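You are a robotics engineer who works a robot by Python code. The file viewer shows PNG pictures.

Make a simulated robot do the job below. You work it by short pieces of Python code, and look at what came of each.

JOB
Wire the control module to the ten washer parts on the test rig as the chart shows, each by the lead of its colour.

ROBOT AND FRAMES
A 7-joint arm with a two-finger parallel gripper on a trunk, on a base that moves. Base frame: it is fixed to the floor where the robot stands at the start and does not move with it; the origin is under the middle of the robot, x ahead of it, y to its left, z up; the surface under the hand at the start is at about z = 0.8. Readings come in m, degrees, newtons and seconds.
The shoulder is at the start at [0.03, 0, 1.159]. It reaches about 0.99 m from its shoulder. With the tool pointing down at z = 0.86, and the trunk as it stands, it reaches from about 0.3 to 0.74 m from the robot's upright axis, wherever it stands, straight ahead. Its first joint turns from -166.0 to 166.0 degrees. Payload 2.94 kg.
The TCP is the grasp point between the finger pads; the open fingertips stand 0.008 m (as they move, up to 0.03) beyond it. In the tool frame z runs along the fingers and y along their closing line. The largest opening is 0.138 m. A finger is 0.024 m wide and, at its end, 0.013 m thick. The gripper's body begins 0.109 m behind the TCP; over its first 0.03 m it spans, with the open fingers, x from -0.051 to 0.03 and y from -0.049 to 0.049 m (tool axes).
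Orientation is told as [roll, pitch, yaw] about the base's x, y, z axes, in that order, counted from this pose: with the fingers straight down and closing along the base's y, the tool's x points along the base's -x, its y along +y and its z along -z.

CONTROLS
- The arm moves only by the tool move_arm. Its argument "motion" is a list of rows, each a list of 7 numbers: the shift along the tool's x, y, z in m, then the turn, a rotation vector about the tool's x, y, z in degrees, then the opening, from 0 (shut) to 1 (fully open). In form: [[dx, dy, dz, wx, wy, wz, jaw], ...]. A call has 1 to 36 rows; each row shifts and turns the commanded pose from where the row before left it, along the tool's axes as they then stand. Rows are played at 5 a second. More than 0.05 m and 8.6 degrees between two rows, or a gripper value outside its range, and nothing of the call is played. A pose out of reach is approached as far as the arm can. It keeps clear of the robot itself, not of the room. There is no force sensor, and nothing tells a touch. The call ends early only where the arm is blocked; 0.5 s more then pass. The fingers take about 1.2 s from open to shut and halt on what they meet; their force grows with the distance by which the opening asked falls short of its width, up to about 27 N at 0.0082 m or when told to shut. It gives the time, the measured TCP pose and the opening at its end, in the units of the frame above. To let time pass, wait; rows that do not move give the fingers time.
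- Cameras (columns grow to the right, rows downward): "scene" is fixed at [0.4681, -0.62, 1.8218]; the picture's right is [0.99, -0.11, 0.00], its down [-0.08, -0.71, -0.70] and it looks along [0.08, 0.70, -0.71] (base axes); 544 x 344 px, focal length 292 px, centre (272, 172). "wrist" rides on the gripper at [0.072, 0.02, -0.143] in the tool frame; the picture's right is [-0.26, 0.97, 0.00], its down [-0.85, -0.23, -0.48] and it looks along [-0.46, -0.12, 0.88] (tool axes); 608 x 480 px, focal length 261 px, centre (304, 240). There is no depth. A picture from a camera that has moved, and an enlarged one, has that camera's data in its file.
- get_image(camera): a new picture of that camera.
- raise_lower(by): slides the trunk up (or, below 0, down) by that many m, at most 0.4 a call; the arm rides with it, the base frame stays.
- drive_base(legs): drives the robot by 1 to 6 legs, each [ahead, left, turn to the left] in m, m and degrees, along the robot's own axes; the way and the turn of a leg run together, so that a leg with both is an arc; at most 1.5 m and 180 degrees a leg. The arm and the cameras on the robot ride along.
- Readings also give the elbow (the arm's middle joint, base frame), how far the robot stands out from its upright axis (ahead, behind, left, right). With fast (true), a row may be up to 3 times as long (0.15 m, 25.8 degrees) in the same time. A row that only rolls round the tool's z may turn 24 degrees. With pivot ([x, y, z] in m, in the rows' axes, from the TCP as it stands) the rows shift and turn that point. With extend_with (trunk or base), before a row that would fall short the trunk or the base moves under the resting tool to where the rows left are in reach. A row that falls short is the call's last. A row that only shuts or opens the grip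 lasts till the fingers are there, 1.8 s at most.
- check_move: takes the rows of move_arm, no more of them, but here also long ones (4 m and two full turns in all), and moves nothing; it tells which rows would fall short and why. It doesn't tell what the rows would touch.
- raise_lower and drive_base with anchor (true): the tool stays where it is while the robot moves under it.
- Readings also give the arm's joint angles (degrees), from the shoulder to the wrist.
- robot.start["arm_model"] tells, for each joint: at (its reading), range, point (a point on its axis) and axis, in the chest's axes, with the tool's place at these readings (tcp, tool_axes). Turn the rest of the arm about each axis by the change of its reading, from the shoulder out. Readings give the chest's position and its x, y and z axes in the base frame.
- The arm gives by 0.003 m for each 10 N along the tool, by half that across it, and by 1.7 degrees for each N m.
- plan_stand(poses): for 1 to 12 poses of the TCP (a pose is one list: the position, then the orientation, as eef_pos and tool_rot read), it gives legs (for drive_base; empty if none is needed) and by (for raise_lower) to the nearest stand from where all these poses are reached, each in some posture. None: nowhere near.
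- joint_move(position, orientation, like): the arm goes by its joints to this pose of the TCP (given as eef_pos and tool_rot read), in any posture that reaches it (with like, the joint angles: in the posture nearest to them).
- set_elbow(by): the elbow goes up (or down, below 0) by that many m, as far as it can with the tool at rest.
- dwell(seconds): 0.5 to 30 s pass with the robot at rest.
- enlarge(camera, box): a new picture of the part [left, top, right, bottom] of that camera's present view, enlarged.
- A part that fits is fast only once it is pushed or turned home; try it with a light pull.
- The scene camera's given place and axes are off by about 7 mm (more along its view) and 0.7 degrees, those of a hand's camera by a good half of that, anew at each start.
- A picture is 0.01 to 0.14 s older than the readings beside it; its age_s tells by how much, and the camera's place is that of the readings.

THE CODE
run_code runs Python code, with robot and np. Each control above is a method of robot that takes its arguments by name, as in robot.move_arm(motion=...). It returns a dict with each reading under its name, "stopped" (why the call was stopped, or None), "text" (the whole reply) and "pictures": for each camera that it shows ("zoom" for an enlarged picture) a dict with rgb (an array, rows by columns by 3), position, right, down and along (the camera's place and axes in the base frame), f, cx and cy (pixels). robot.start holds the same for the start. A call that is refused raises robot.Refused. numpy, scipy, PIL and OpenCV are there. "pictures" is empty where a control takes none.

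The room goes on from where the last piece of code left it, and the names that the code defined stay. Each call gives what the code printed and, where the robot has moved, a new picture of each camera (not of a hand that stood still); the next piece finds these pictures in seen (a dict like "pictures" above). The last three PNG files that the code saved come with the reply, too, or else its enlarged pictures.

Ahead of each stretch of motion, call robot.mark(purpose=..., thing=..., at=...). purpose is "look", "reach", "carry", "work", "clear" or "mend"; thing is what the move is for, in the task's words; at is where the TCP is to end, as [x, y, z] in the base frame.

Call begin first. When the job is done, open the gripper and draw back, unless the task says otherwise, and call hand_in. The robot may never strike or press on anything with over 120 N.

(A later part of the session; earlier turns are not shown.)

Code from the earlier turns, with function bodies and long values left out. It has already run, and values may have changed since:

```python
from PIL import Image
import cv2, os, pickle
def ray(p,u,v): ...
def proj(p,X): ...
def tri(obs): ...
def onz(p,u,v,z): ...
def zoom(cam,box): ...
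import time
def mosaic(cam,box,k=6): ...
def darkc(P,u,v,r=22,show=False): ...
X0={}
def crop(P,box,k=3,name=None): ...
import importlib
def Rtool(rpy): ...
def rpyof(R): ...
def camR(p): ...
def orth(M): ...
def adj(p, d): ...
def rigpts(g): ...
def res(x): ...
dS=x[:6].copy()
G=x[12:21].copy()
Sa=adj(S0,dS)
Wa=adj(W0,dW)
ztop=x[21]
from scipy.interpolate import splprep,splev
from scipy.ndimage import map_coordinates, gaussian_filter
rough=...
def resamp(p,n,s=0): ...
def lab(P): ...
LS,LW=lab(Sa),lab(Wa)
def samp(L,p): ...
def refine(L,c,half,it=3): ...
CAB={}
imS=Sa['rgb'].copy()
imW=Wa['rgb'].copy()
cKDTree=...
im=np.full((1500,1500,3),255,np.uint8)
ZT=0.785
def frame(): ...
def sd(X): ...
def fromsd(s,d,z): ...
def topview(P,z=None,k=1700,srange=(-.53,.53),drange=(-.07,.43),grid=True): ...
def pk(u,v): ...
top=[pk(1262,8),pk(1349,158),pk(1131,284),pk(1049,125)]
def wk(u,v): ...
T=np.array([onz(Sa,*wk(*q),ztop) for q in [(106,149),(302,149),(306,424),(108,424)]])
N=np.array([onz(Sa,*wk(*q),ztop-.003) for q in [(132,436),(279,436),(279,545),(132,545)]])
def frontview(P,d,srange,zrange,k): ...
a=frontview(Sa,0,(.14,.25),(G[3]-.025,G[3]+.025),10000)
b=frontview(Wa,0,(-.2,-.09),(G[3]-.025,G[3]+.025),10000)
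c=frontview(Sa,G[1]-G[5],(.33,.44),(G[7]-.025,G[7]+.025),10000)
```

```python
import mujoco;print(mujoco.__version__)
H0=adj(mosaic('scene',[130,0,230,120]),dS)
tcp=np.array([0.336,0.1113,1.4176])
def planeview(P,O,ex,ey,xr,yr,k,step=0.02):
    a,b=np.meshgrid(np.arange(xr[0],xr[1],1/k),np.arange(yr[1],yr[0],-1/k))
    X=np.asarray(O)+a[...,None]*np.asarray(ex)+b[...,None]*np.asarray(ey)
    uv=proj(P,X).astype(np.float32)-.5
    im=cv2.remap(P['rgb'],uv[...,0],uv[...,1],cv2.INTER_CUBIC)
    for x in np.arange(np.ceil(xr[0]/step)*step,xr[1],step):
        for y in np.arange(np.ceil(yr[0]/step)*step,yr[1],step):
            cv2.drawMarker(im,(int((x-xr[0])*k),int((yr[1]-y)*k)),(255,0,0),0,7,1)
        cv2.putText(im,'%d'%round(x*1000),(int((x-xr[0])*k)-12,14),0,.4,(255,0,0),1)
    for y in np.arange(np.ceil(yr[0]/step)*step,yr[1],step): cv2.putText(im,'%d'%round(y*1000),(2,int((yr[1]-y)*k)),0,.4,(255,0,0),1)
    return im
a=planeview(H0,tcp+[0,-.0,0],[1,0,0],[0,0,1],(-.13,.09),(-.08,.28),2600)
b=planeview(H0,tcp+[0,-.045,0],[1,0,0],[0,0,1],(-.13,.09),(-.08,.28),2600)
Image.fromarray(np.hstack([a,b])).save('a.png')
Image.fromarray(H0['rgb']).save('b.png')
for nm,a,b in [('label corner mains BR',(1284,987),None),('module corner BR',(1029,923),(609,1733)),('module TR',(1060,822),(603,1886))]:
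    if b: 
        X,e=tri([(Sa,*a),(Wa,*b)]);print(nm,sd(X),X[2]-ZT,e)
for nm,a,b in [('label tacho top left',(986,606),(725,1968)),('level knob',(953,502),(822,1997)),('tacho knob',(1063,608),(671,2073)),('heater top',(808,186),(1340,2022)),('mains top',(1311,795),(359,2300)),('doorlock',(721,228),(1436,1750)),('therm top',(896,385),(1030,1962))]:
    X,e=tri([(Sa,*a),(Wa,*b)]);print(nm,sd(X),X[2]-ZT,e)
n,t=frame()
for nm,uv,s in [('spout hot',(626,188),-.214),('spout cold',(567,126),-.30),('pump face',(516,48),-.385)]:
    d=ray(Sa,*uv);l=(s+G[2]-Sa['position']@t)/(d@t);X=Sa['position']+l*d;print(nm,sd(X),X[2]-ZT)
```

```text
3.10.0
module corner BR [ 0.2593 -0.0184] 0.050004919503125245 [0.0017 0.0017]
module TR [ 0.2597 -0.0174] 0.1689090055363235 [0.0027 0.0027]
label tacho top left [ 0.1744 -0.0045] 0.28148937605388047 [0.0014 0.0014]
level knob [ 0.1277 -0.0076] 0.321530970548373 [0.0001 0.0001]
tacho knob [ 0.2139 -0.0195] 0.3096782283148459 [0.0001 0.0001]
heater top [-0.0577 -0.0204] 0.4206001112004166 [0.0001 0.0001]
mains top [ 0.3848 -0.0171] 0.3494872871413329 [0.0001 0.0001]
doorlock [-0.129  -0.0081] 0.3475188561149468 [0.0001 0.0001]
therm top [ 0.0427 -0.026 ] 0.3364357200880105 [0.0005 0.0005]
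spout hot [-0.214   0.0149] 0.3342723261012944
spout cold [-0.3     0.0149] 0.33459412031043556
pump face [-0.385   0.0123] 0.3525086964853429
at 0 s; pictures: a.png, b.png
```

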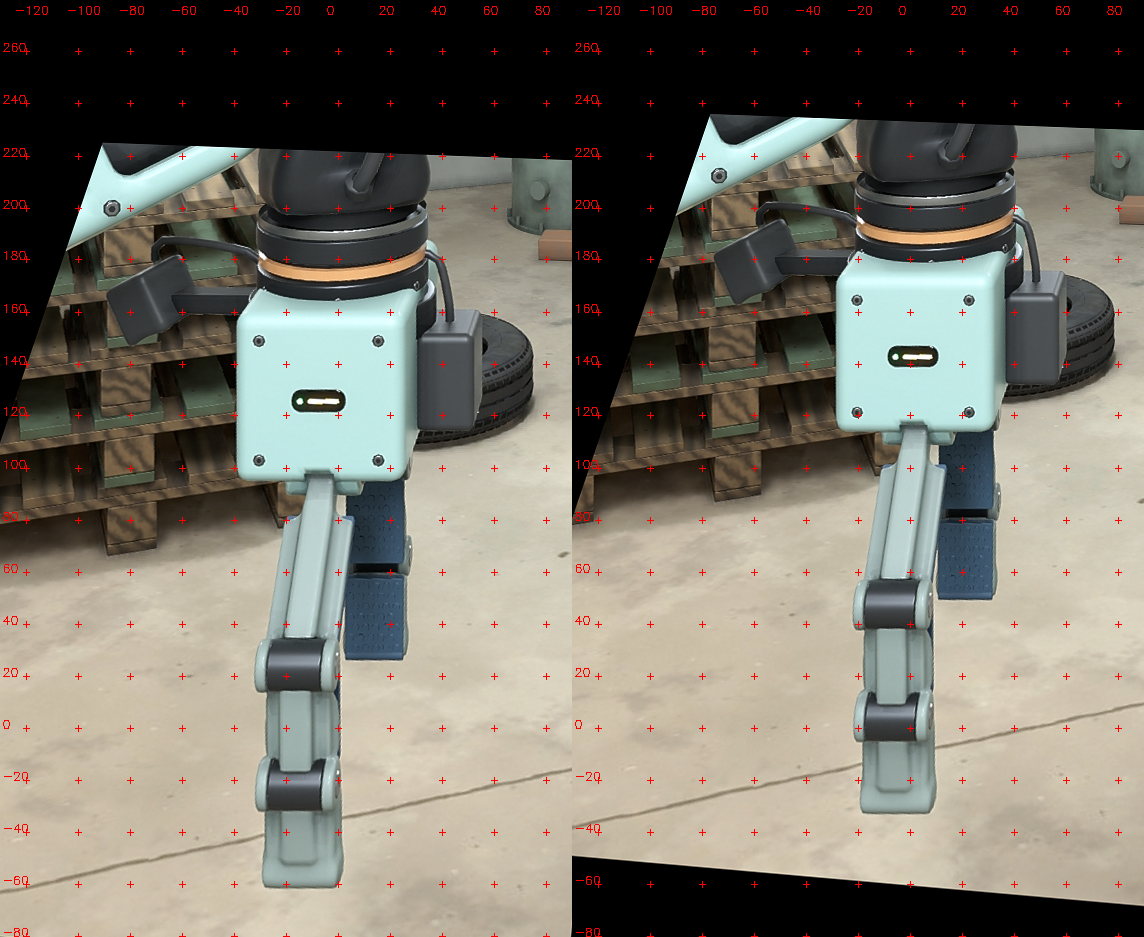

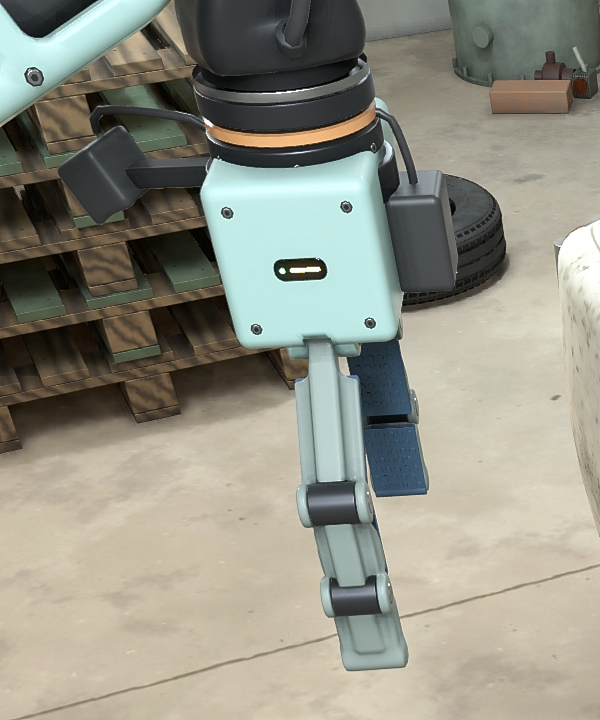

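```python
src=r'''
import numpy as np, mujoco, cv2, pickle, sys, time
from scipy.spatial.transform import Rotation as Rot
COL=dict(white=(250,250,250),yellow=(245,215,40),blue=(50,100,220),green=(40,140,60),red=(215,45,45),orange=(255,140,30),brown=(125,80,50),black=(40,40,40),purple=(120,60,180),pink=(250,150,190))
MS=dict(white=1,yellow=2,blue=3,green=4,red=5,orange=6,brown=7,black=8,purple=9,pink=10)
PS=dict(white=2,yellow=4,blue=1,green=6,red=3,orange=8,brown=5,black=10,purple=7,pink=9)
r=0.002
def q4(R): q=Rot.from_matrix(R).as_quat();return np.r_[q[3],q[:3]]
def fr(x,up=np.array([0,0,1.])):
    x=x/np.linalg.norm(x);y=np.cross(up,x);y/=np.linalg.norm(y);return np.stack([x,y,np.cross(x,y)],1)
def f(v): return ' '.join('%.6g'%a for a in v)
def build(C,Lg=0.036,mu=0.6,mplug=0.006,lam=0.02,muc=0.4):
    EI=lam*9.81*Lg**3
    B='';Mo='';E='';X=''
    for k,P in C.items():
        N=len(P)-1
        Rs=[fr(P[i+1]-P[i]) for i in range(N)]
        a=P[0]-P[1];a[2]=0;R1=fr(a);c1=P[0]+R1[:,0]*0.019
        a=P[-1]-P[-2];a[2]=0;R2=fr(a);c2=P[-1]+R2[:,0]*0.019
        pg=lambda:f'<geom type="box" size=".012 .009 .006" mass="{mplug}" friction="{muc}"/><geom type="box" pos=".017 0 0" size=".005 .0066 .0035" mass="0.0003" friction="{muc}"/><geom type="capsule" fromto="-.011 0 0 -.016 0 0" size=".003" mass="0.0001" friction="{muc}"/>'
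        # root: plug 1, with the chain leaving backwards
        B+=f'<body name="{k}1" pos="{f(c1)}" quat="{f(q4(R1))}"><joint type="free" damping="0" armature="0"/>'+pg()
        for i in range(N):
            l=np.linalg.norm(P[i+1]-P[i]);ks=EI/l
            pos='-.019 0 0' if i==0 else f'{np.linalg.norm(P[i]-P[i-1])} 0 0'
            qq='0 0 0 1' if i==0 else '1 0 0 0'
            B+=f'<body name="{k}_{i}" pos="{pos}" quat="{qq}"><joint name="{k}_{i}" type="ball" stiffness="{ks*(2 if i==0 else 1)}" damping="{ks*.03}" armature="2e-7"/><geom type="capsule" fromto="0 0 0 {l} 0 0" size="{r}" mass="{lam*l}" friction="{muc}"/>'
        B+=f'<body name="{k}2" pos="{l+.019} 0 0"><joint name="{k}_e" type="ball" pos="-.019 0 0" stiffness="{2*ks}" damping="{ks*.03}" armature="2e-7"/>'+pg()+'</body>'*(N+2)
        for e,c,R in ((1,c1,R1),(2,c2,R2)):
            Mo+=f'<body name="m{k}{e}" mocap="true" pos="{f(c)}" quat="{f(q4(R))}"/>'
            E+=f'<weld name="w{k}{e}" body1="m{k}{e}" body2="{k}{e}" relpose="0 0 0 1 0 0 0" active="false" solref="0.005 1" solimp=".99 .999 .001" torquescale="0.05"/>'
    xml=f"""<mujoco><option timestep="0.002" integrator="implicitfast" solver="CG" iterations="40" tolerance="1e-7" jacobian="sparse" cone="elliptic" viscosity="0.02"/><size memory="200M"/>
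<default><geom solref="0.004 1" solimp=".95 .99 .0005" condim="3"/></default>
<worldbody><geom type="box" size=".468 .245 .05" pos="0 -.167 -.05" friction="{mu}"/><geom type="box" size=".45 .02 .4" pos="0 .059 .4" friction=".3"/>
<geom type="box" size=".26 .012 .06" pos="0 .03 .11" friction=".3"/>{Mo}{B}</worldbody><equality>{E}</equality></mujoco>"""
    m=mujoco.MjModel.from_xml_string(xml);d=mujoco.MjData(m)
    for k,P in C.items():
        N=len(P)-1
        a=P[0]-P[1];a[2]=0;prev=fr(a)@np.diag([-1,-1,1.])
        for i in range(N+1):
            if i<N: R=fr(P[i+1]-P[i])
            else: a=P[-1]-P[-2];a[2]=0;R=fr(a)
            j=m.joint(f'{k}_{i}' if i<N else f'{k}_e').qposadr[0];d.qpos[j:j+4]=q4(prev.T@R);prev=R
    mujoco.mj_forward(m,d)
    return m,d
class Sim:
    def __init__(s,C,**kw):
        s.m,s.d=build(C,**kw);s.keys=list(C);s.N={k:len(C[k])-1 for k in C};s.run(0.3)
    def run(s,T): mujoco.mj_step(s.m,s.d,int(T/s.m.opt.timestep))
    def curve(s,k):
        b=s.d.body(k+'2');return np.array([s.d.body(f'{k}_{i}').xpos for i in range(s.N[k])]+[b.xpos-.019*b.xmat.reshape(3,3)[:,0]])
    def pose(s,p): b=s.d.body(p);return b.xpos.copy(),b.xmat.reshape(3,3).copy()
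    def state(s): return {k:(s.curve(k),s.pose(k+'1'),s.pose(k+'2')) for k in s.keys}
    def move(s,p,to,via=(),yaw=None,turn=0,h=0.06,speed=0.2):
        k=p[:-1];x,R=s.pose(p);mid=s.m.body('m'+p).mocapid[0];eq=s.m.equality('w'+p).id
        s.d.mocap_pos[mid]=x;s.d.mocap_quat[mid]=q4(R);s.d.eq_active[eq]=1
        y0=np.arctan2(R[1,0],R[0,0]);flip=R[2,2]<0
        if to=='M': e=np.array([(MS[k]-5.5)*.0489,-.012,.107])
        elif to=='P': e=np.array([(PS[k]-5.5)*.0856,-.0225,.229])
        else: e=np.array([to[0],-to[1],.0065])
        sock=isinstance(to,str);y1=np.pi/2 if sock else np.radians(yaw)
        dy=(y1-y0+np.pi)%(2*np.pi)-np.pi+turn*2*np.pi
        W=[x,x+[0,0,h]]+[np.array([v[0],-v[1],v[2]]) for v in via]+([e+[0,-.07,0],e] if sock else [e+[0,0,h],e])
        W=np.array(W);L=np.r_[0,np.cumsum(np.linalg.norm(np.diff(W,axis=0),axis=1))]
        T=max(L[-1]/speed,abs(dy)/1.2+.6);n=int(T/.01);Rf=np.diag([1,-1,-1.]) if flip else np.eye(3)
        tilt=Rot.from_matrix((Rot.from_euler('z',y0).as_matrix()@Rf).T@R).as_rotvec();mx=0
        for i in range(n+1):
            u=i/n;l=L[-1]*u;a=np.clip((l-L[1])/(L[-2]-L[1]),0,1)
            s.d.mocap_pos[mid]=[np.interp(l,L,W[:,j]) for j in range(3)]
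            s.d.mocap_quat[mid]=q4(Rot.from_euler('z',y0+dy*a).as_matrix()@Rf@Rot.from_rotvec(tilt*(1-a)).as_matrix())
            s.run(.0101)
        if not sock: s.d.eq_active[eq]=0
        s.run(.4)
        return np.linalg.norm(s.pose(p)[0]-e)
def draw(st,title='',k=650):
    im=np.full((int(.56*k),int(1.0*k),3),(175,160,130),np.uint8)
    U=lambda p:(int((p[0]+.5)*k*8),int((.08-p[1])*k*8))
    cv2.rectangle(im,U((-.468,.039)),U((.468,-.412)),(90,90,90),1,8,3)
    it=[]
    for c,(P,a,b) in st.items():
        Q=np.stack([np.interp(np.linspace(0,len(P)-1,len(P)*4),np.arange(len(P)),P[:,j]) for j in range(3)],1)
        for i in range(len(Q)-1): it.append(((Q[i,2]+Q[i+1,2])/2,0,c,Q[i],Q[i+1]))
        it.append((a[0][2],1,c,a,'1'));it.append((b[0][2],1,c,b,'2'))
    for z,ty,c,a,b in sorted(it,key=lambda t:t[0]):
        if ty==0: cv2.line(im,U(a),U(b),COL[c],2 if z<.02 else 3,cv2.LINE_AA,3)
        else:
            x,R=a
            for lo,hi,w,hh in ((-.012,.012,.009,.006),(.012,.022,.006,.003)):
                pts=np.array([U(x+R@[i,j,l]) for i in (lo,hi) for j in (-w,w) for l in (-hh,hh)],np.int32)
                cv2.fillConvexPoly(im,cv2.convexHull(pts),COL[c],cv2.LINE_AA,3)
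            u=U(x);tag=b+('' if R[2,2]>.9 else ('F' if R[2,2]<-.9 else '!'))+('^' if .012<z<.1 else '')
            cv2.putText(im,tag,(u[0]//8-4,u[1]//8+4),0,.35,(0,0,0) if c not in('black','brown','purple','blue') else (255,255,255),1)
    cv2.putText(im,title,(5,im.shape[0]-8),0,.55,(0,0,0),1)
    return im
if __name__=='__main__':
    job=pickle.load(open(sys.argv[1],'rb'));S=Sim(job['C'],**job.get('kw',{}));out=[('start',S.state())]
    for mv in job['plan']:
        e=S.move(*mv[:2],**(mv[2] if len(mv)>2 else {}));out.append((f'{mv[0]}->{mv[1]} {e*1000:.0f}',S.state()))
        pickle.dump(out,open(sys.argv[1]+'.out','wb'))
    open(sys.argv[1]+'.done','w').write('1')
'''
open('ropes.py','w').write(src)
import sys;sys.path.insert(0,'.');import ropes;importlib.reload(ropes)
# initial curves in the rig's frame with heights from the crossing order
ends={}
C2={}
for k in CAB:
    q=sd(CAB[k]['X']);q=np.c_[q[:,0],-q[:,1]];C2[k]=resamp(q,31)
def crossings(C2):
    out=[];ks=list(C2)
    for i,a in enumerate(ks):
        for b in ks[i+1:]:
            A,B=C2[a],C2[b]
            for p in range(len(A)-1):
                for q in range(len(B)-1):
                    M=np.c_[A[p+1]-A[p],B[q]-B[q+1]]
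                    if abs(np.linalg.det(M))<1e-12: continue
                    u,v=np.linalg.solve(M,B[q]-A[p])
                    if 0<=u<1 and 0<=v<1: out.append((a,p+u,b,q+v))
    return out
CR=crossings(C2)
for c in CR: print(c[0],round(c[1],1),c[2],round(c[3],1))
```

```text
white 3.6 yellow 4.2
white 7.1 yellow 27.8
white 24.7 yellow 25.3
white 28.9 yellow 7.3
white 3.8 pink 27.4
white 6.1 pink 4.0
white 22.7 pink 6.4
white 25.4 pink 25.1
yellow 2.1 pink 2.2
yellow 4.0 pink 27.5
yellow 24.7 pink 24.7
yellow 26.8 pink 4.8
pink 12.0 blue 5.1
pink 14.1 blue 25.3
pink 16.3 blue 27.1
pink 18.5 blue 2.7
blue 14.9 green 6.2
blue 23.3 green 13.9
orange 12.5 brown 24.1
orange 17.5 brown 26.4
purple 12.9 brown 15.1
purple 13.3 brown 14.7
purple 15.9 brown 12.5
purple 18.2 brown 18.2
purple 20.3 black 12.2
purple 22.9 black 15.6
brown 6.8 red 25.3
brown 9.0 red 4.6
brown 21.3 red 7.3
brown 23.5 red 23.1
brown 5.8 black 24.7
brown 7.5 black 6.3
brown 20.1 black 9.8
brown 23.1 black 22.2
red 6.2 black 8.2
red 10.0 black 18.6
red 24.0 black 23.3
red 26.0 black 5.4
at 0 s; pictures: none, as the robot has not moved
```

```python
over='yellow yellow yellow white pink pink white white yellow pink yellow yellow blue pink blue blue green blue orange orange purple purple purple brown purple purple red brown red red black black black brown black black red black'.split()
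assert len(over)==len(CR)
from scipy.optimize import linprog
def heights(C2,CR,over):
    ks=list(C2);N=31;nv=len(ks)*N;A=[];b=[]
    def row(k,u):
        r=np.zeros(nv);i=int(u);r[ks.index(k)*N+i]=1-(u-i);r[ks.index(k)*N+min(i+1,N-1)]+=u-i;return r
    for (a,u,c,v),o in zip(CR,over):
        r=row(a,u)-row(c,v);A.append(-r if o==a else r);b.append(-.0046)
    bd=[((.006,.0075) if i%N in(0,N-1) else (.002,.03)) for i in range(nv)]
    s=linprog(np.ones(nv),A_ub=np.array(A),b_ub=b,bounds=bd);print(s.status,s.x.max())
    return {k:np.c_[C2[k],s.x[i*N:(i+1)*N]] for i,k in enumerate(ks)}
C3=heights(C2,CR,over)
t0=time.time();Sm=ropes.Sim(C3);print(time.time()-t0)
Image.fromarray(ropes.draw(Sm.state(),k=1400)).save('a.png')
import subprocess
def launch(name,plan,C=None,keys=None,**kw):
    C=C or C3
    if keys: C={k:C[k] for k in keys}
    for e in ('.out','.done'):
        if os.path.exists(name+e): os.remove(name+e)
    pickle.dump(dict(C=C,plan=plan,kw=kw),open(name,'wb'))
    return subprocess.Popen([sys.executable,'ropes.py',name],stdout=open(name+'.log','w'),stderr=subprocess.STDOUT)
def wait(names,T=240):
    t0=time.time()
    while time.time()-t0<T and not all(os.path.exists(n+'.done') for n in names): time.sleep(1)
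    print('waited',round(time.time()-t0),[os.path.exists(n+'.done') for n in names])
def sheet(name,fn,cols=3,k=600,sel=None):
    out=pickle.load(open(name+'.out','rb'))[1:]
    if sel: out=out[sel]
    ims=[ropes.draw(s,t,k) for t,s in out]
    while len(ims)%cols: ims.append(ims[0]*0)
    Image.fromarray(np.vstack([np.hstack(ims[i:i+cols]) for i in range(0,len(ims),cols)])).save(fn)
```

```text
0 0.021481565771338394
2.7343320846557617
at 0 s; pictures: a.png
```

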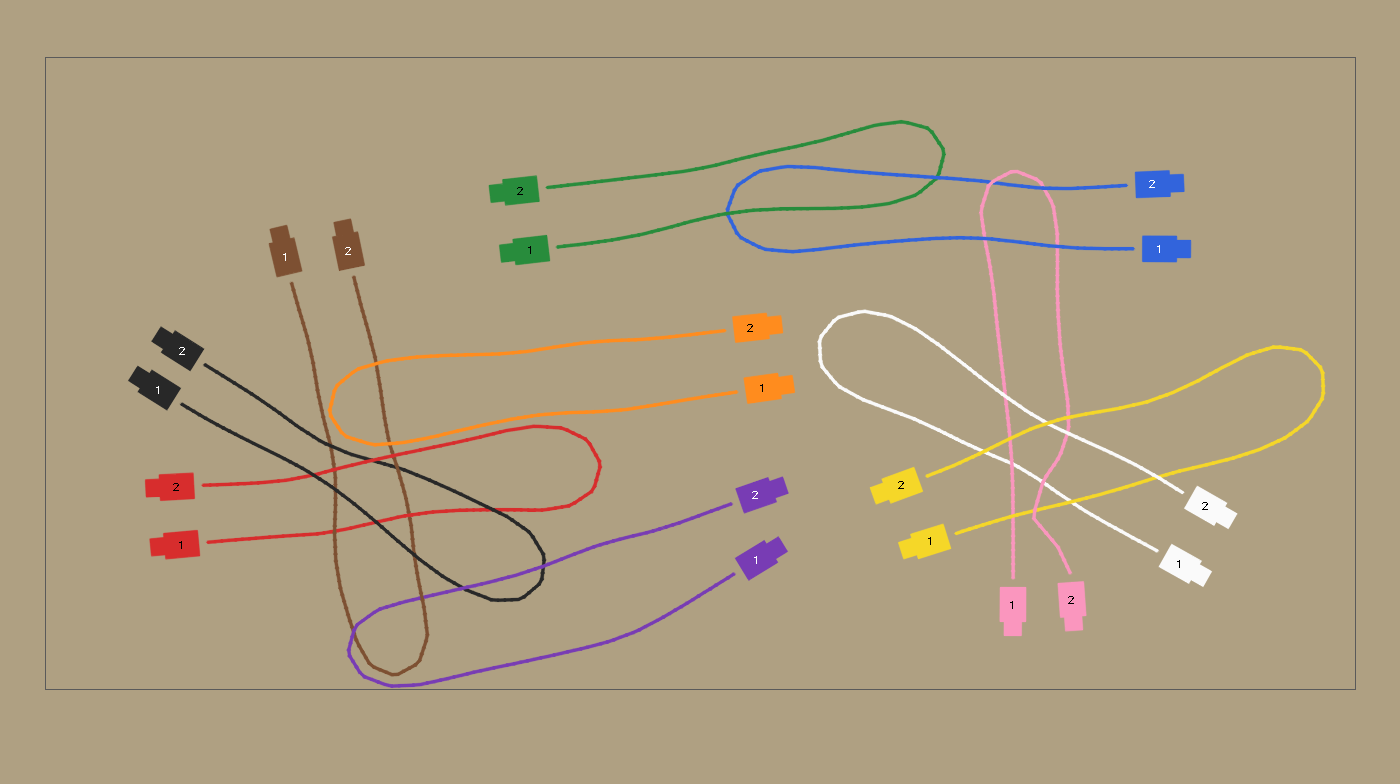

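```python
def heights(C2,CR,over,gap=.0046):
    ks=list(C2);N=31;nv=len(ks)*N;A=[]
    def row(k,u):
        r=np.zeros(nv);i=int(u);r[ks.index(k)*N+i]=1-(u-i);r[ks.index(k)*N+min(i+1,N-1)]+=u-i;return r
    for (a,u,c,v),o in zip(CR,over):
        r=row(a,u)-row(c,v);A.append(r if o==a else -r)
    A=np.array(A);D=np.kron(np.eye(len(ks)),np.diff(np.eye(N),2,axis=0));E=np.array([i for i in range(nv) if i%N in(0,N-1)])
    from scipy.optimize import minimize
    def fg(z):
        v=np.minimum(A@z-gap*1000,0);dd=D@z;e=z[E]-6
        g=200*A.T@v+2*D.T@dd+.5;g[E]+=20*e
        return 100*v@v+dd@dd+.5*z.sum()+10*e@e,g
    s=minimize(fg,np.full(nv,3.),jac=True,bounds=[(2,40)]*nv,method='L-BFGS-B',options=dict(maxiter=20000,maxfun=50000))
    print(s.x.max(),(A@s.x).min())
    return {k:np.c_[C2[k],s.x[i*N:(i+1)*N]/1000] for i,k in enumerate(ks)}
def topo(st):
    C={k:v[0] for k,v in st.items()};cr=crossings({k:v[:,:2] for k,v in C.items()});out={k:[] for k in C}
    for a,u,b,v in cr:
        za=np.interp(u,np.arange(len(C[a])),C[a][:,2]);zb=np.interp(v,np.arange(len(C[b])),C[b][:,2])
        out[a].append((u,b,za>zb));out[b].append((v,a,zb>za))
    return {k:' '.join(f"{b[:3]}{'+' if o else '-'}" for u,b,o in sorted(v)) for k,v in out.items()}
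C3=heights(C2,CR,over)
A=topo({k:(v,) for k,v in C3.items()})
Sm=ropes.Sim(C3);t0=time.time();Sm.run(.5);print(time.time()-t0,Sm.d.ncon)
B=topo(Sm.state())
for k in A: print(k,'\n ',A[k],'\n ',B[k] if B[k]!=A[k] else 'same')
```

```text
13.34842024064021 4.502155120875522
6.1638758182525635 458
white 
  yel- pin- pin- yel- pin+ yel- pin+ yel+ 
  same
yellow 
  pin+ pin- whi+ whi- pin+ whi+ pin+ whi+ 
  same
pink 
  yel- whi+ yel- whi- blu- blu+ blu- blu- yel- whi- whi+ yel+ 
  same
blue 
  pin+ pin+ gre- gre+ pin- pin+ 
  same
green 
  blu+ blu- 
  same
orange 
  bro+ bro+ 
  same
purple 
  bro+ bro+ bro+ bro- bla+ bla+ 
  bro+ bro- bla+ bla+
brown 
  bla- red- bla- red+ pur- pur- pur- pur+ bla- red- bla+ red- ora- ora- 
  bla- red- bla- red+ pur- pur+ bla- red- bla+ red- ora- ora-
red 
  bro- bla- bro+ bla- bro+ bla+ bro+ bla- 
  same
black 
  red+ bro+ red+ bro+ pur- pur- red+ bro- red- bro+ 
  same
at 0 s; pictures: none, as the robot has not moved
```

```python
s=open('ropes.py').read().replace('iterations="40"','iterations="20" ls_iterations="10"').replace('cone="elliptic"','cone="pyramidal"').replace('speed=0.2','speed=0.25')
open('ropes.py','w').write(s);importlib.reload(ropes)
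RG=['white','yellow','pink','blue','green'];LG=['orange','purple','brown','red','black']
pA=[('green2','M'),('blue1','M'),('yellow2',(0.40,0.16),dict(yaw=90,via=[(0.3,0.2,.09)])),('white2','M'),('pink2',(0.36,0.2),dict(yaw=0)),('yellow1','M'),('yellow2','P'),('pink1','M'),('blue2','P'),('pink2','P'),('white1','P'),('green1','P')]
pB=[('orange2','M'),('purple2','M'),('black1','M'),('red2','M'),('brown1','M'),('orange1','P'),('red1','P'),('brown2','P'),('purple1','P'),('black2','P')]
launch('jA',pA,keys=RG);launch('jB',pB,keys=LG);wait(['jA','jB'],200)
print(open('jA.log').read(),open('jB.log').read())
sheet('jA','a.png');sheet('jB','b.png')
```

```text
Traceback (most recent call last):
  File "code19", line 3, in <module>
    open('ropes.py','w').write(s);importlib.reload(ropes)
                                  ~~~~~~~~~~~~~~~~^^^^^^^
ImportError: module ropes not in sys.modules
at 0 s; pictures: none, as the robot has not moved
```

```python
import types
def load(fn):
    m=types.ModuleType(fn[:-3]);exec(open(fn).read(),m.__dict__);return m
ropes=load('ropes.py')
RG=['white','yellow','pink','blue','green'];LG=['orange','purple','brown','red','black']
pA=[('green2','M'),('blue1','M'),('yellow2',(0.40,0.16),dict(yaw=90,via=[(0.3,0.2,.09)])),('white2','M'),('pink2',(0.36,0.2),dict(yaw=0)),('yellow1','M'),('yellow2','P'),('pink1','M'),('blue2','P'),('pink2','P'),('white1','P'),('green1','P')]
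pB=[('orange2','M'),('purple2','M'),('black1','M'),('red2','M'),('brown1','M'),('orange1','P'),('red1','P'),('brown2','P'),('purple1','P'),('black2','P')]
launch('jA',pA,keys=RG);launch('jB',pB,keys=LG);wait(['jA','jB'],200)
print(open('jA.log').read(),open('jB.log').read())
sheet('jA','a.png');sheet('jB','b.png')
```

```text
waited 122 [True, True]
WARNING: Nan, Inf or huge value in QACC at DOF 77. The simulation is unstable. Time = 0.0320.

 WARNING: Nan, Inf or huge value in QACC at DOF 475. The simulation is unstable. Time = 0.0300.
at 0 s; pictures: a.png, b.png
```

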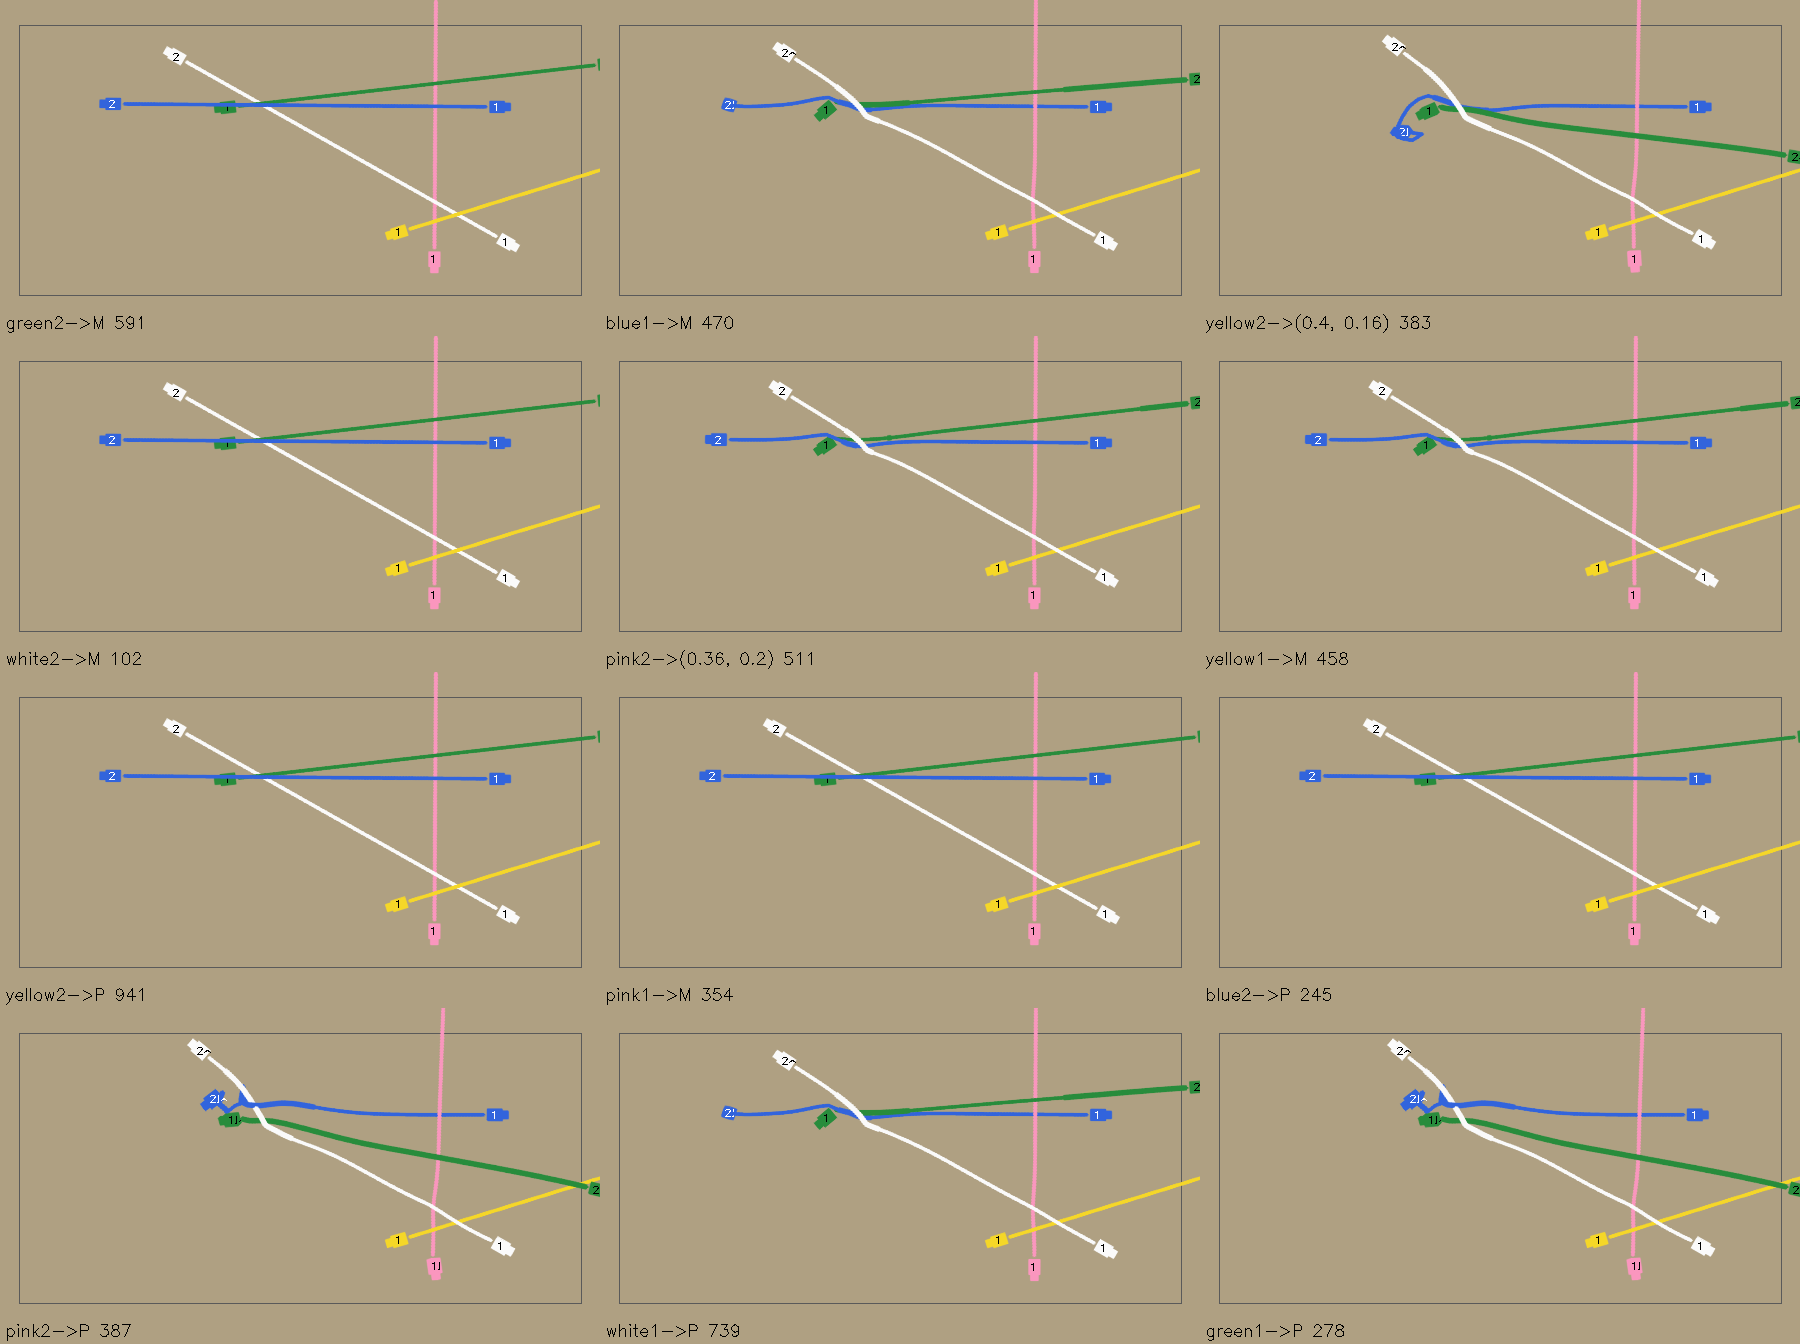

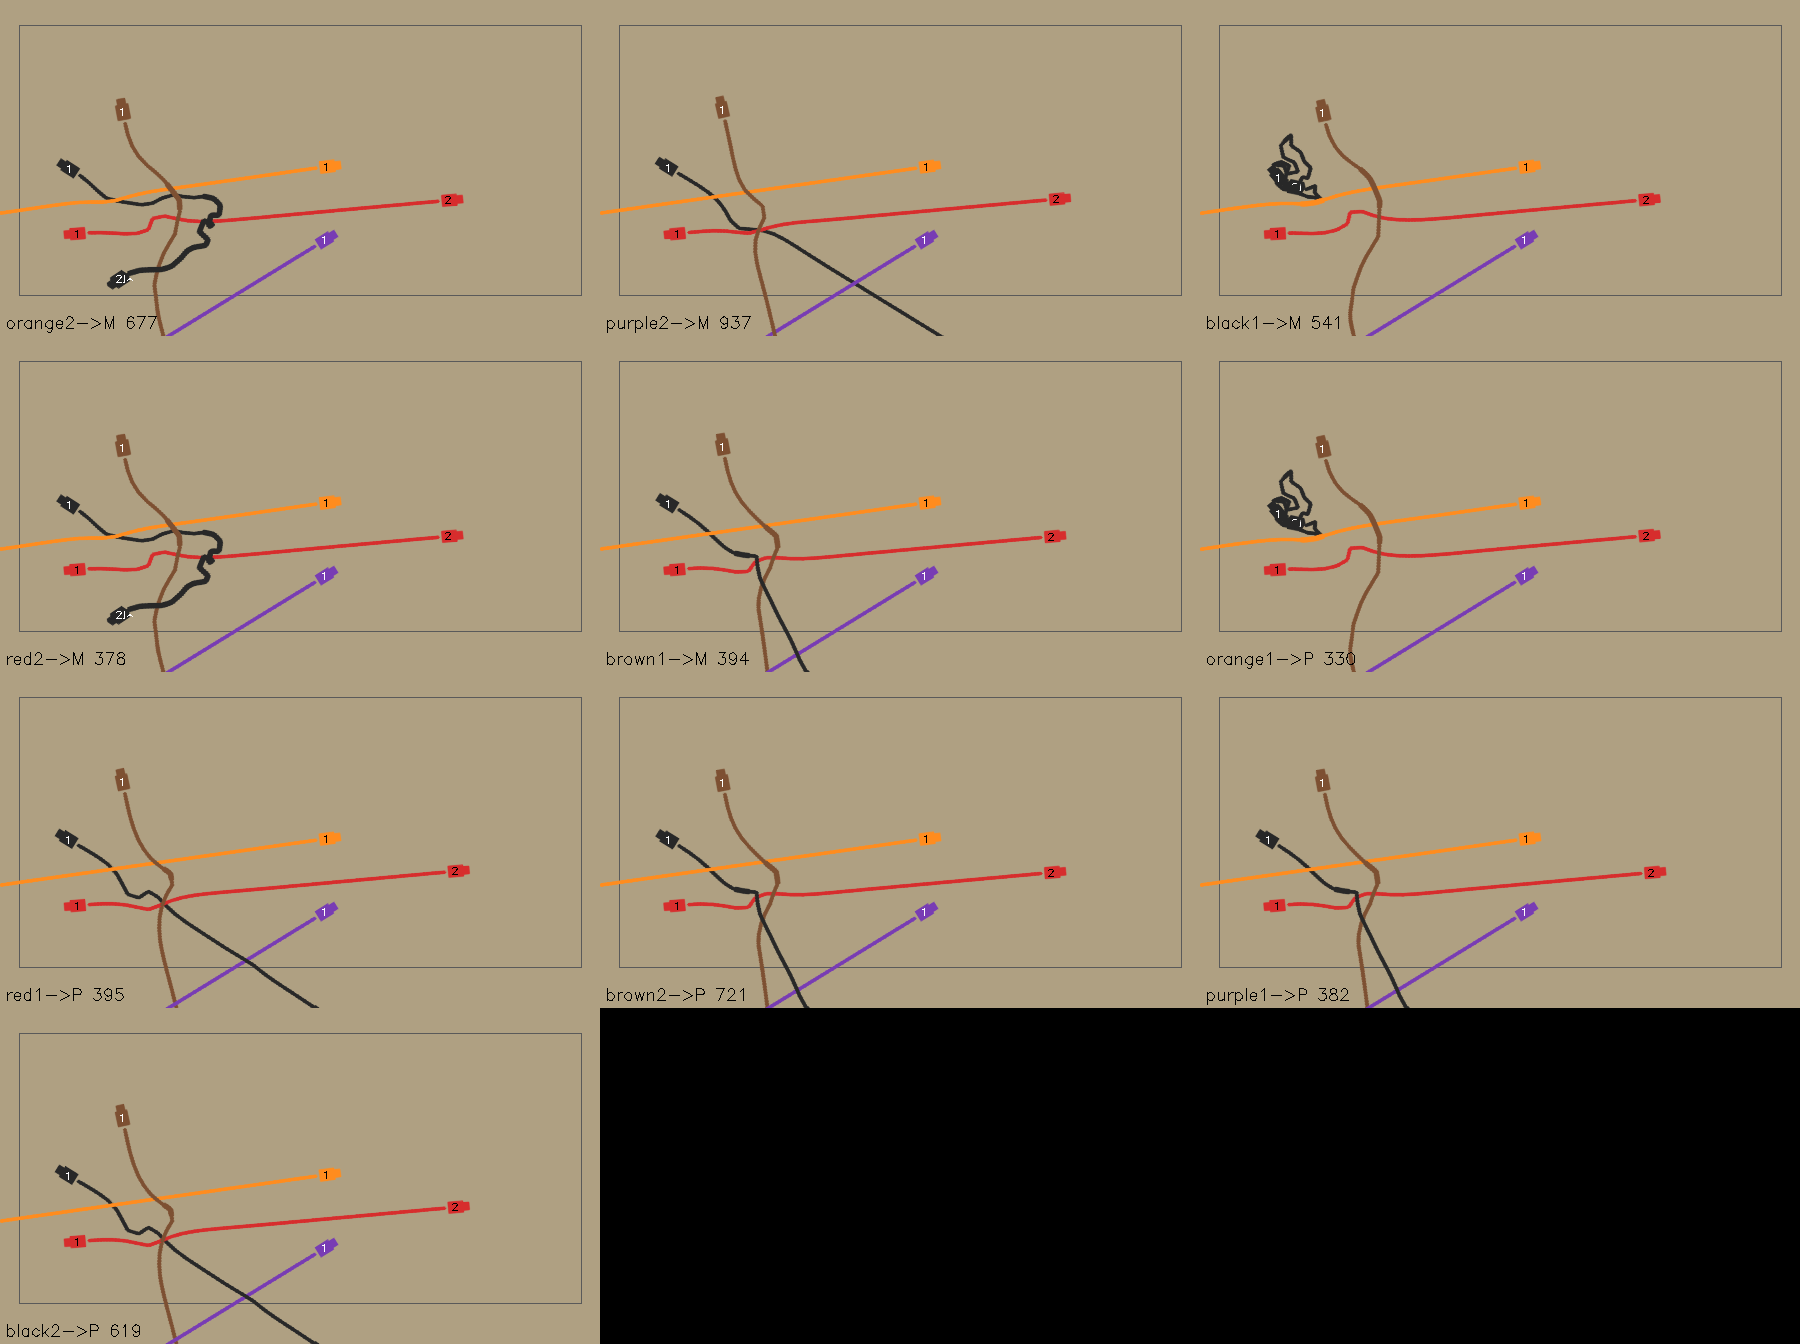

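```python
old=open('ropes.py').read()
head=old[:old.index('def build(')];tail=old[old.index('def draw('):]
mid=r'''
from scipy.linalg.lapack import dgtsv
from scipy.spatial import cKDTree
def rs(P,n):
    L=np.r_[0,np.cumsum(np.linalg.norm(np.diff(P,axis=0),axis=1))];ll=np.linspace(0,L[-1],n)
    return np.stack([np.interp(ll,L,P[:,i]) for i in range(3)],1)
class Sim:
    def __init__(s,C,Lg=.036,mu=.6,muc=.4,mplug=.006,lam=.02,fixed=(),seed=0):
        s.keys=list(C);s.n=n=45;X=[]
        for k,P in C.items():
            P=rs(P,41);a=P[0]-P[1];a[2]=0;a/=np.linalg.norm(a);b=P[-1]-P[-2];b[2]=0;b/=np.linalg.norm(b)
            X.append(np.vstack([P[0]+a*.03,P[0]+a*.015,P,P[-1]+b*.015,P[-1]+b*.03]))
        s.x=np.vstack(X);K=len(C);s.x[:,:2]+=np.random.RandomState(seed).randn(K*n,2)*1e-4;s.v=s.x*0
        m=np.full(n,lam*.015);m[[0,1,-1,-2]]=mplug/2;m[[2,-3]]=mplug/6;s.m=np.tile(m,K);s.w=1/s.m
        rad=np.full(n,r);rad[[0,1,-1,-2]]=.006;rad[[2,-3]]=.003;s.rad=np.tile(rad,K)
        kb=np.ones(n);kb[[0,-1]]=0;kb[[1,-2]]=40;kb[[2,-3]]=2;s.kb=(np.tile(kb,K)*lam*9.81*Lg**3/.015**3)[1:-1,None]
        s.ok=np.tile(np.r_[np.ones(n-1),0],K)[:-1]>0;s.l0=np.linalg.norm(np.diff(s.x,axis=0),axis=1)
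        s.seg=np.nonzero(s.ok)[0];s.mu=mu;s.muc=muc;s.dt=.001;s.t=0;s.tens=np.zeros(K*n-1);s.mt=0
        for p in fixed: s.w[s.idx(p)]=0
        s.run(.4)
    def idx(s,p):
        o=s.keys.index(p[:-1])*s.n
        return o+np.array([0,1,2]) if p[-1]=='1' else o+s.n-1-np.array([0,1,2])
    def narrow(s):
        x=s.x
        if s.t%24==0:
            mid=(x[s.seg]+x[s.seg+1])/2;pr=cKDTree(mid).query_pairs(.029,output_type='ndarray');a=s.seg[pr[:,0]];b=s.seg[pr[:,1]];k=abs(a-b)>2;s.ca,s.cb=a[k],b[k]
        a,b=s.ca,s.cb;d1=x[a+1]-x[a];d2=x[b+1]-x[b];rr=x[a]-x[b];dot=lambda p,q:np.einsum('ij,ij->i',p,q)
        A=dot(d1,d1);E=dot(d2,d2);B=dot(d1,d2);Cc=dot(d1,rr);F=dot(d2,rr)
        u=np.clip((B*F-Cc*E)/(A*E-B*B+1e-14),0,1);v=np.clip((B*u+F)/E,0,1);u=np.clip((B*v-Cc)/A,0,1)
        dv=rr+d1*u[:,None]-d2*v[:,None];dist=np.sqrt(dot(dv,dv))+1e-9
        R=s.rad[a]*(1-u)+s.rad[a+1]*u+s.rad[b]*(1-v)+s.rad[b+1]*v;k=dist<R+.0015
        s.I=np.stack([a,a+1,b,b+1],1)[k];s.Wt=np.stack([1-u,u,v-1,-v],1)[k];s.nn=(dv/dist[:,None])[k];s.R=R[k]
        s.den=(s.Wt**2*s.w[s.I]).sum(1)+1e-9
    def step(s):
        dt=s.dt;x0=s.x
        if s.t%3==0: s.narrow()
        s.t+=1
        y=x0+s.v*.002;c=(y[:-2]-2*y[1:-1]+y[2:])*s.kb;F=np.zeros_like(x0);F[:-2]-=c;F[1:-1]+=2*c;F[2:]-=c
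        F[:,2]-=s.m*9.81;v=s.v*.994+F*(s.w*dt)[:,None];x=x0+v*dt
        if s.drive is not None: x[s.drive[0]]=s.drive[1]
        w=s.w
        e=x[1:]-x[:-1];l=np.sqrt(np.einsum('ij,ij->i',e,e));e/=l[:,None];e*=s.ok[:,None]
        off=-w[1:-1]*np.einsum('ij,ij->i',e[1:],e[:-1]);lam=dgtsv(off,w[1:]+w[:-1]+2e-4/dt**2*1,off,(l-s.l0)*s.ok)[3]
        s.tens=.99*s.tens+.01*lam/dt**2
        g=e*lam[:,None];x[:-1]+=g*w[:-1,None];x[1:]-=g*w[1:,None]
        if len(s.R):
            rel=np.einsum('ij,ijk->ik',s.Wt,x[s.I]);pen=np.maximum(s.R-np.einsum('ij,ij->i',rel,s.nn),0)
            mv=rel-np.einsum('ij,ijk->ik',s.Wt,x0[s.I]);mv-=s.nn*np.einsum('ij,ij->i',mv,s.nn)[:,None]
            ml=np.sqrt(np.einsum('ij,ij->i',mv,mv))+1e-12
            cor=(s.nn*pen[:,None]-mv*np.minimum(1,s.muc*pen/ml)[:,None])/s.den[:,None]
            act=np.abs(s.Wt)*(pen>0)[:,None];cnt=np.bincount(s.I.ravel(),act.ravel(),len(x));cor/=np.maximum(1,cnt[s.I].max(1))[:,None]
            D=s.Wt[:,:,None]*cor[:,None,:]
            for j in range(3): x[:,j]+=np.bincount(s.I.ravel(),D[:,:,j].ravel(),len(x))*w
        on=(x[:,1]>-.412)&(abs(x[:,0])<.468)&(x[:,2]>-.004)&(w>0)
        pen=np.maximum(s.rad-x[:,2],0)*on;x[:,2]+=pen;mv=x[:,:2]-x0[:,:2];ml=np.hypot(mv[:,0],mv[:,1])+1e-12
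        x[:,:2]-=mv*np.minimum(1,s.mu*pen/ml)[:,None]
        np.minimum(x[:,1],np.where((x[:,2]>.05)&(w>0),.0,.037),out=x[:,1])
        s.v=(x-x0)/dt;s.x=x
    drive=None
    def run(s,T):
        for _ in range(int(T/s.dt)): s.step()
    def curve(s,k): o=s.keys.index(k)*s.n;return s.x[o+2:o+s.n-2].copy()
    def pose(s,p):
        a,b,c=s.x[s.idx(p)];R=fr(a-b+[1e-9,0,0]);return b+R[:,0]*.004,R
    def state(s): return {k:(s.curve(k),s.pose(k+'1'),s.pose(k+'2')) for k in s.keys}
    def move(s,p,to,via=(),yaw=None,turn=0,h=0.06,speed=0.2):
        k=p[:-1];x,R=s.pose(p);I=s.idx(p);s.w[I]=0
        y0=np.arctan2(R[1,0],R[0,0]);p0=np.arcsin(R[2,0])
        if to=='M': e=np.array([(MS[k]-5.5)*.0489,-.012,.107])
        elif to=='P': e=np.array([(PS[k]-5.5)*.0856,-.0225,.229])
        else: e=np.array([to[0],-to[1],.0065])
        sock=isinstance(to,str);y1=np.pi/2 if sock else np.radians(yaw)
        # the wrist turns the way that avoids pointing at the robot
        wr=lambda y:(y-np.radians(-80))%(2*np.pi)
        dy=wr(y1)-wr(y0)+turn*2*np.pi
        W=[x,x+[0,0,h]]+[np.array([v[0],-v[1],v[2]]) for v in via]+([e+[0,-.07,0],e] if sock else [e+[0,0,h],e])
        W=np.array(W);L=np.r_[0,np.cumsum(np.linalg.norm(np.diff(W,axis=0),axis=1))]
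        T=max(L[-1]/speed,abs(dy)/1.5+.6);n=int(T/s.dt);mx=0
        u=np.linspace(0,1,n+1);l=L[-1]*(u-np.sin(2*np.pi*u)/(2*np.pi)*.6);a=np.clip((l-L[1])/(L[-2]-L[1]),0,1)
        Pp=np.stack([np.interp(l,L,W[:,j]) for j in range(3)],1);yy=y0+dy*a;pp=p0*(1-a)
        Dd=np.stack([np.cos(yy)*np.cos(pp),np.sin(yy)*np.cos(pp),np.sin(pp)],1);o=np.array([.011,-.004,-.019])[:,None]
        for i in range(n+1):
            s.drive=(I,Pp[i]+o*Dd[i]);s.step()
            if i%50==0: mx=max(mx,s.tens.max())
        s.drive=None
        if not sock: s.w[I]=1/s.m[I]
        s.run(.4)
        return mx/10
'''
open('ropes.py','w').write(head+mid+tail.replace("{e*1000:.0f}","T{e*10:.2f}"));ropes=load('ropes.py')
A=topo({k:(v,) for k,v in C3.items()})
t0=time.time();Sm=ropes.Sim(C3);Sm.run(.6);print(time.time()-t0)
B=topo(Sm.state())
for k in A: print(k,B[k] if B[k]!=A[k] else 'same', np.abs(ropes.rs(Sm.curve(k),31)-C3[k]).max().round(3))
launch('jA',pA,keys=RG);launch('jB',pB,keys=LG);wait(['jA','jB'],200)
print(open('jA.log').read(),open('jB.log').read())
sheet('jA','a.png');sheet('jB','b.png')
```

```text
0.24495625495910645
white same 0.006
yellow same 0.007
pink same 0.004
blue same 0.007
green same 0.003
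orange same 0.008
purple bro+ bro- bla+ bla+ 0.006
brown bla- red- bla- red+ pur- pur+ bla- red- bla+ red- ora- ora- 0.01
red same 0.005
black same 0.005
waited 8 [True, True]
at 0 s; pictures: a.png, b.png
```

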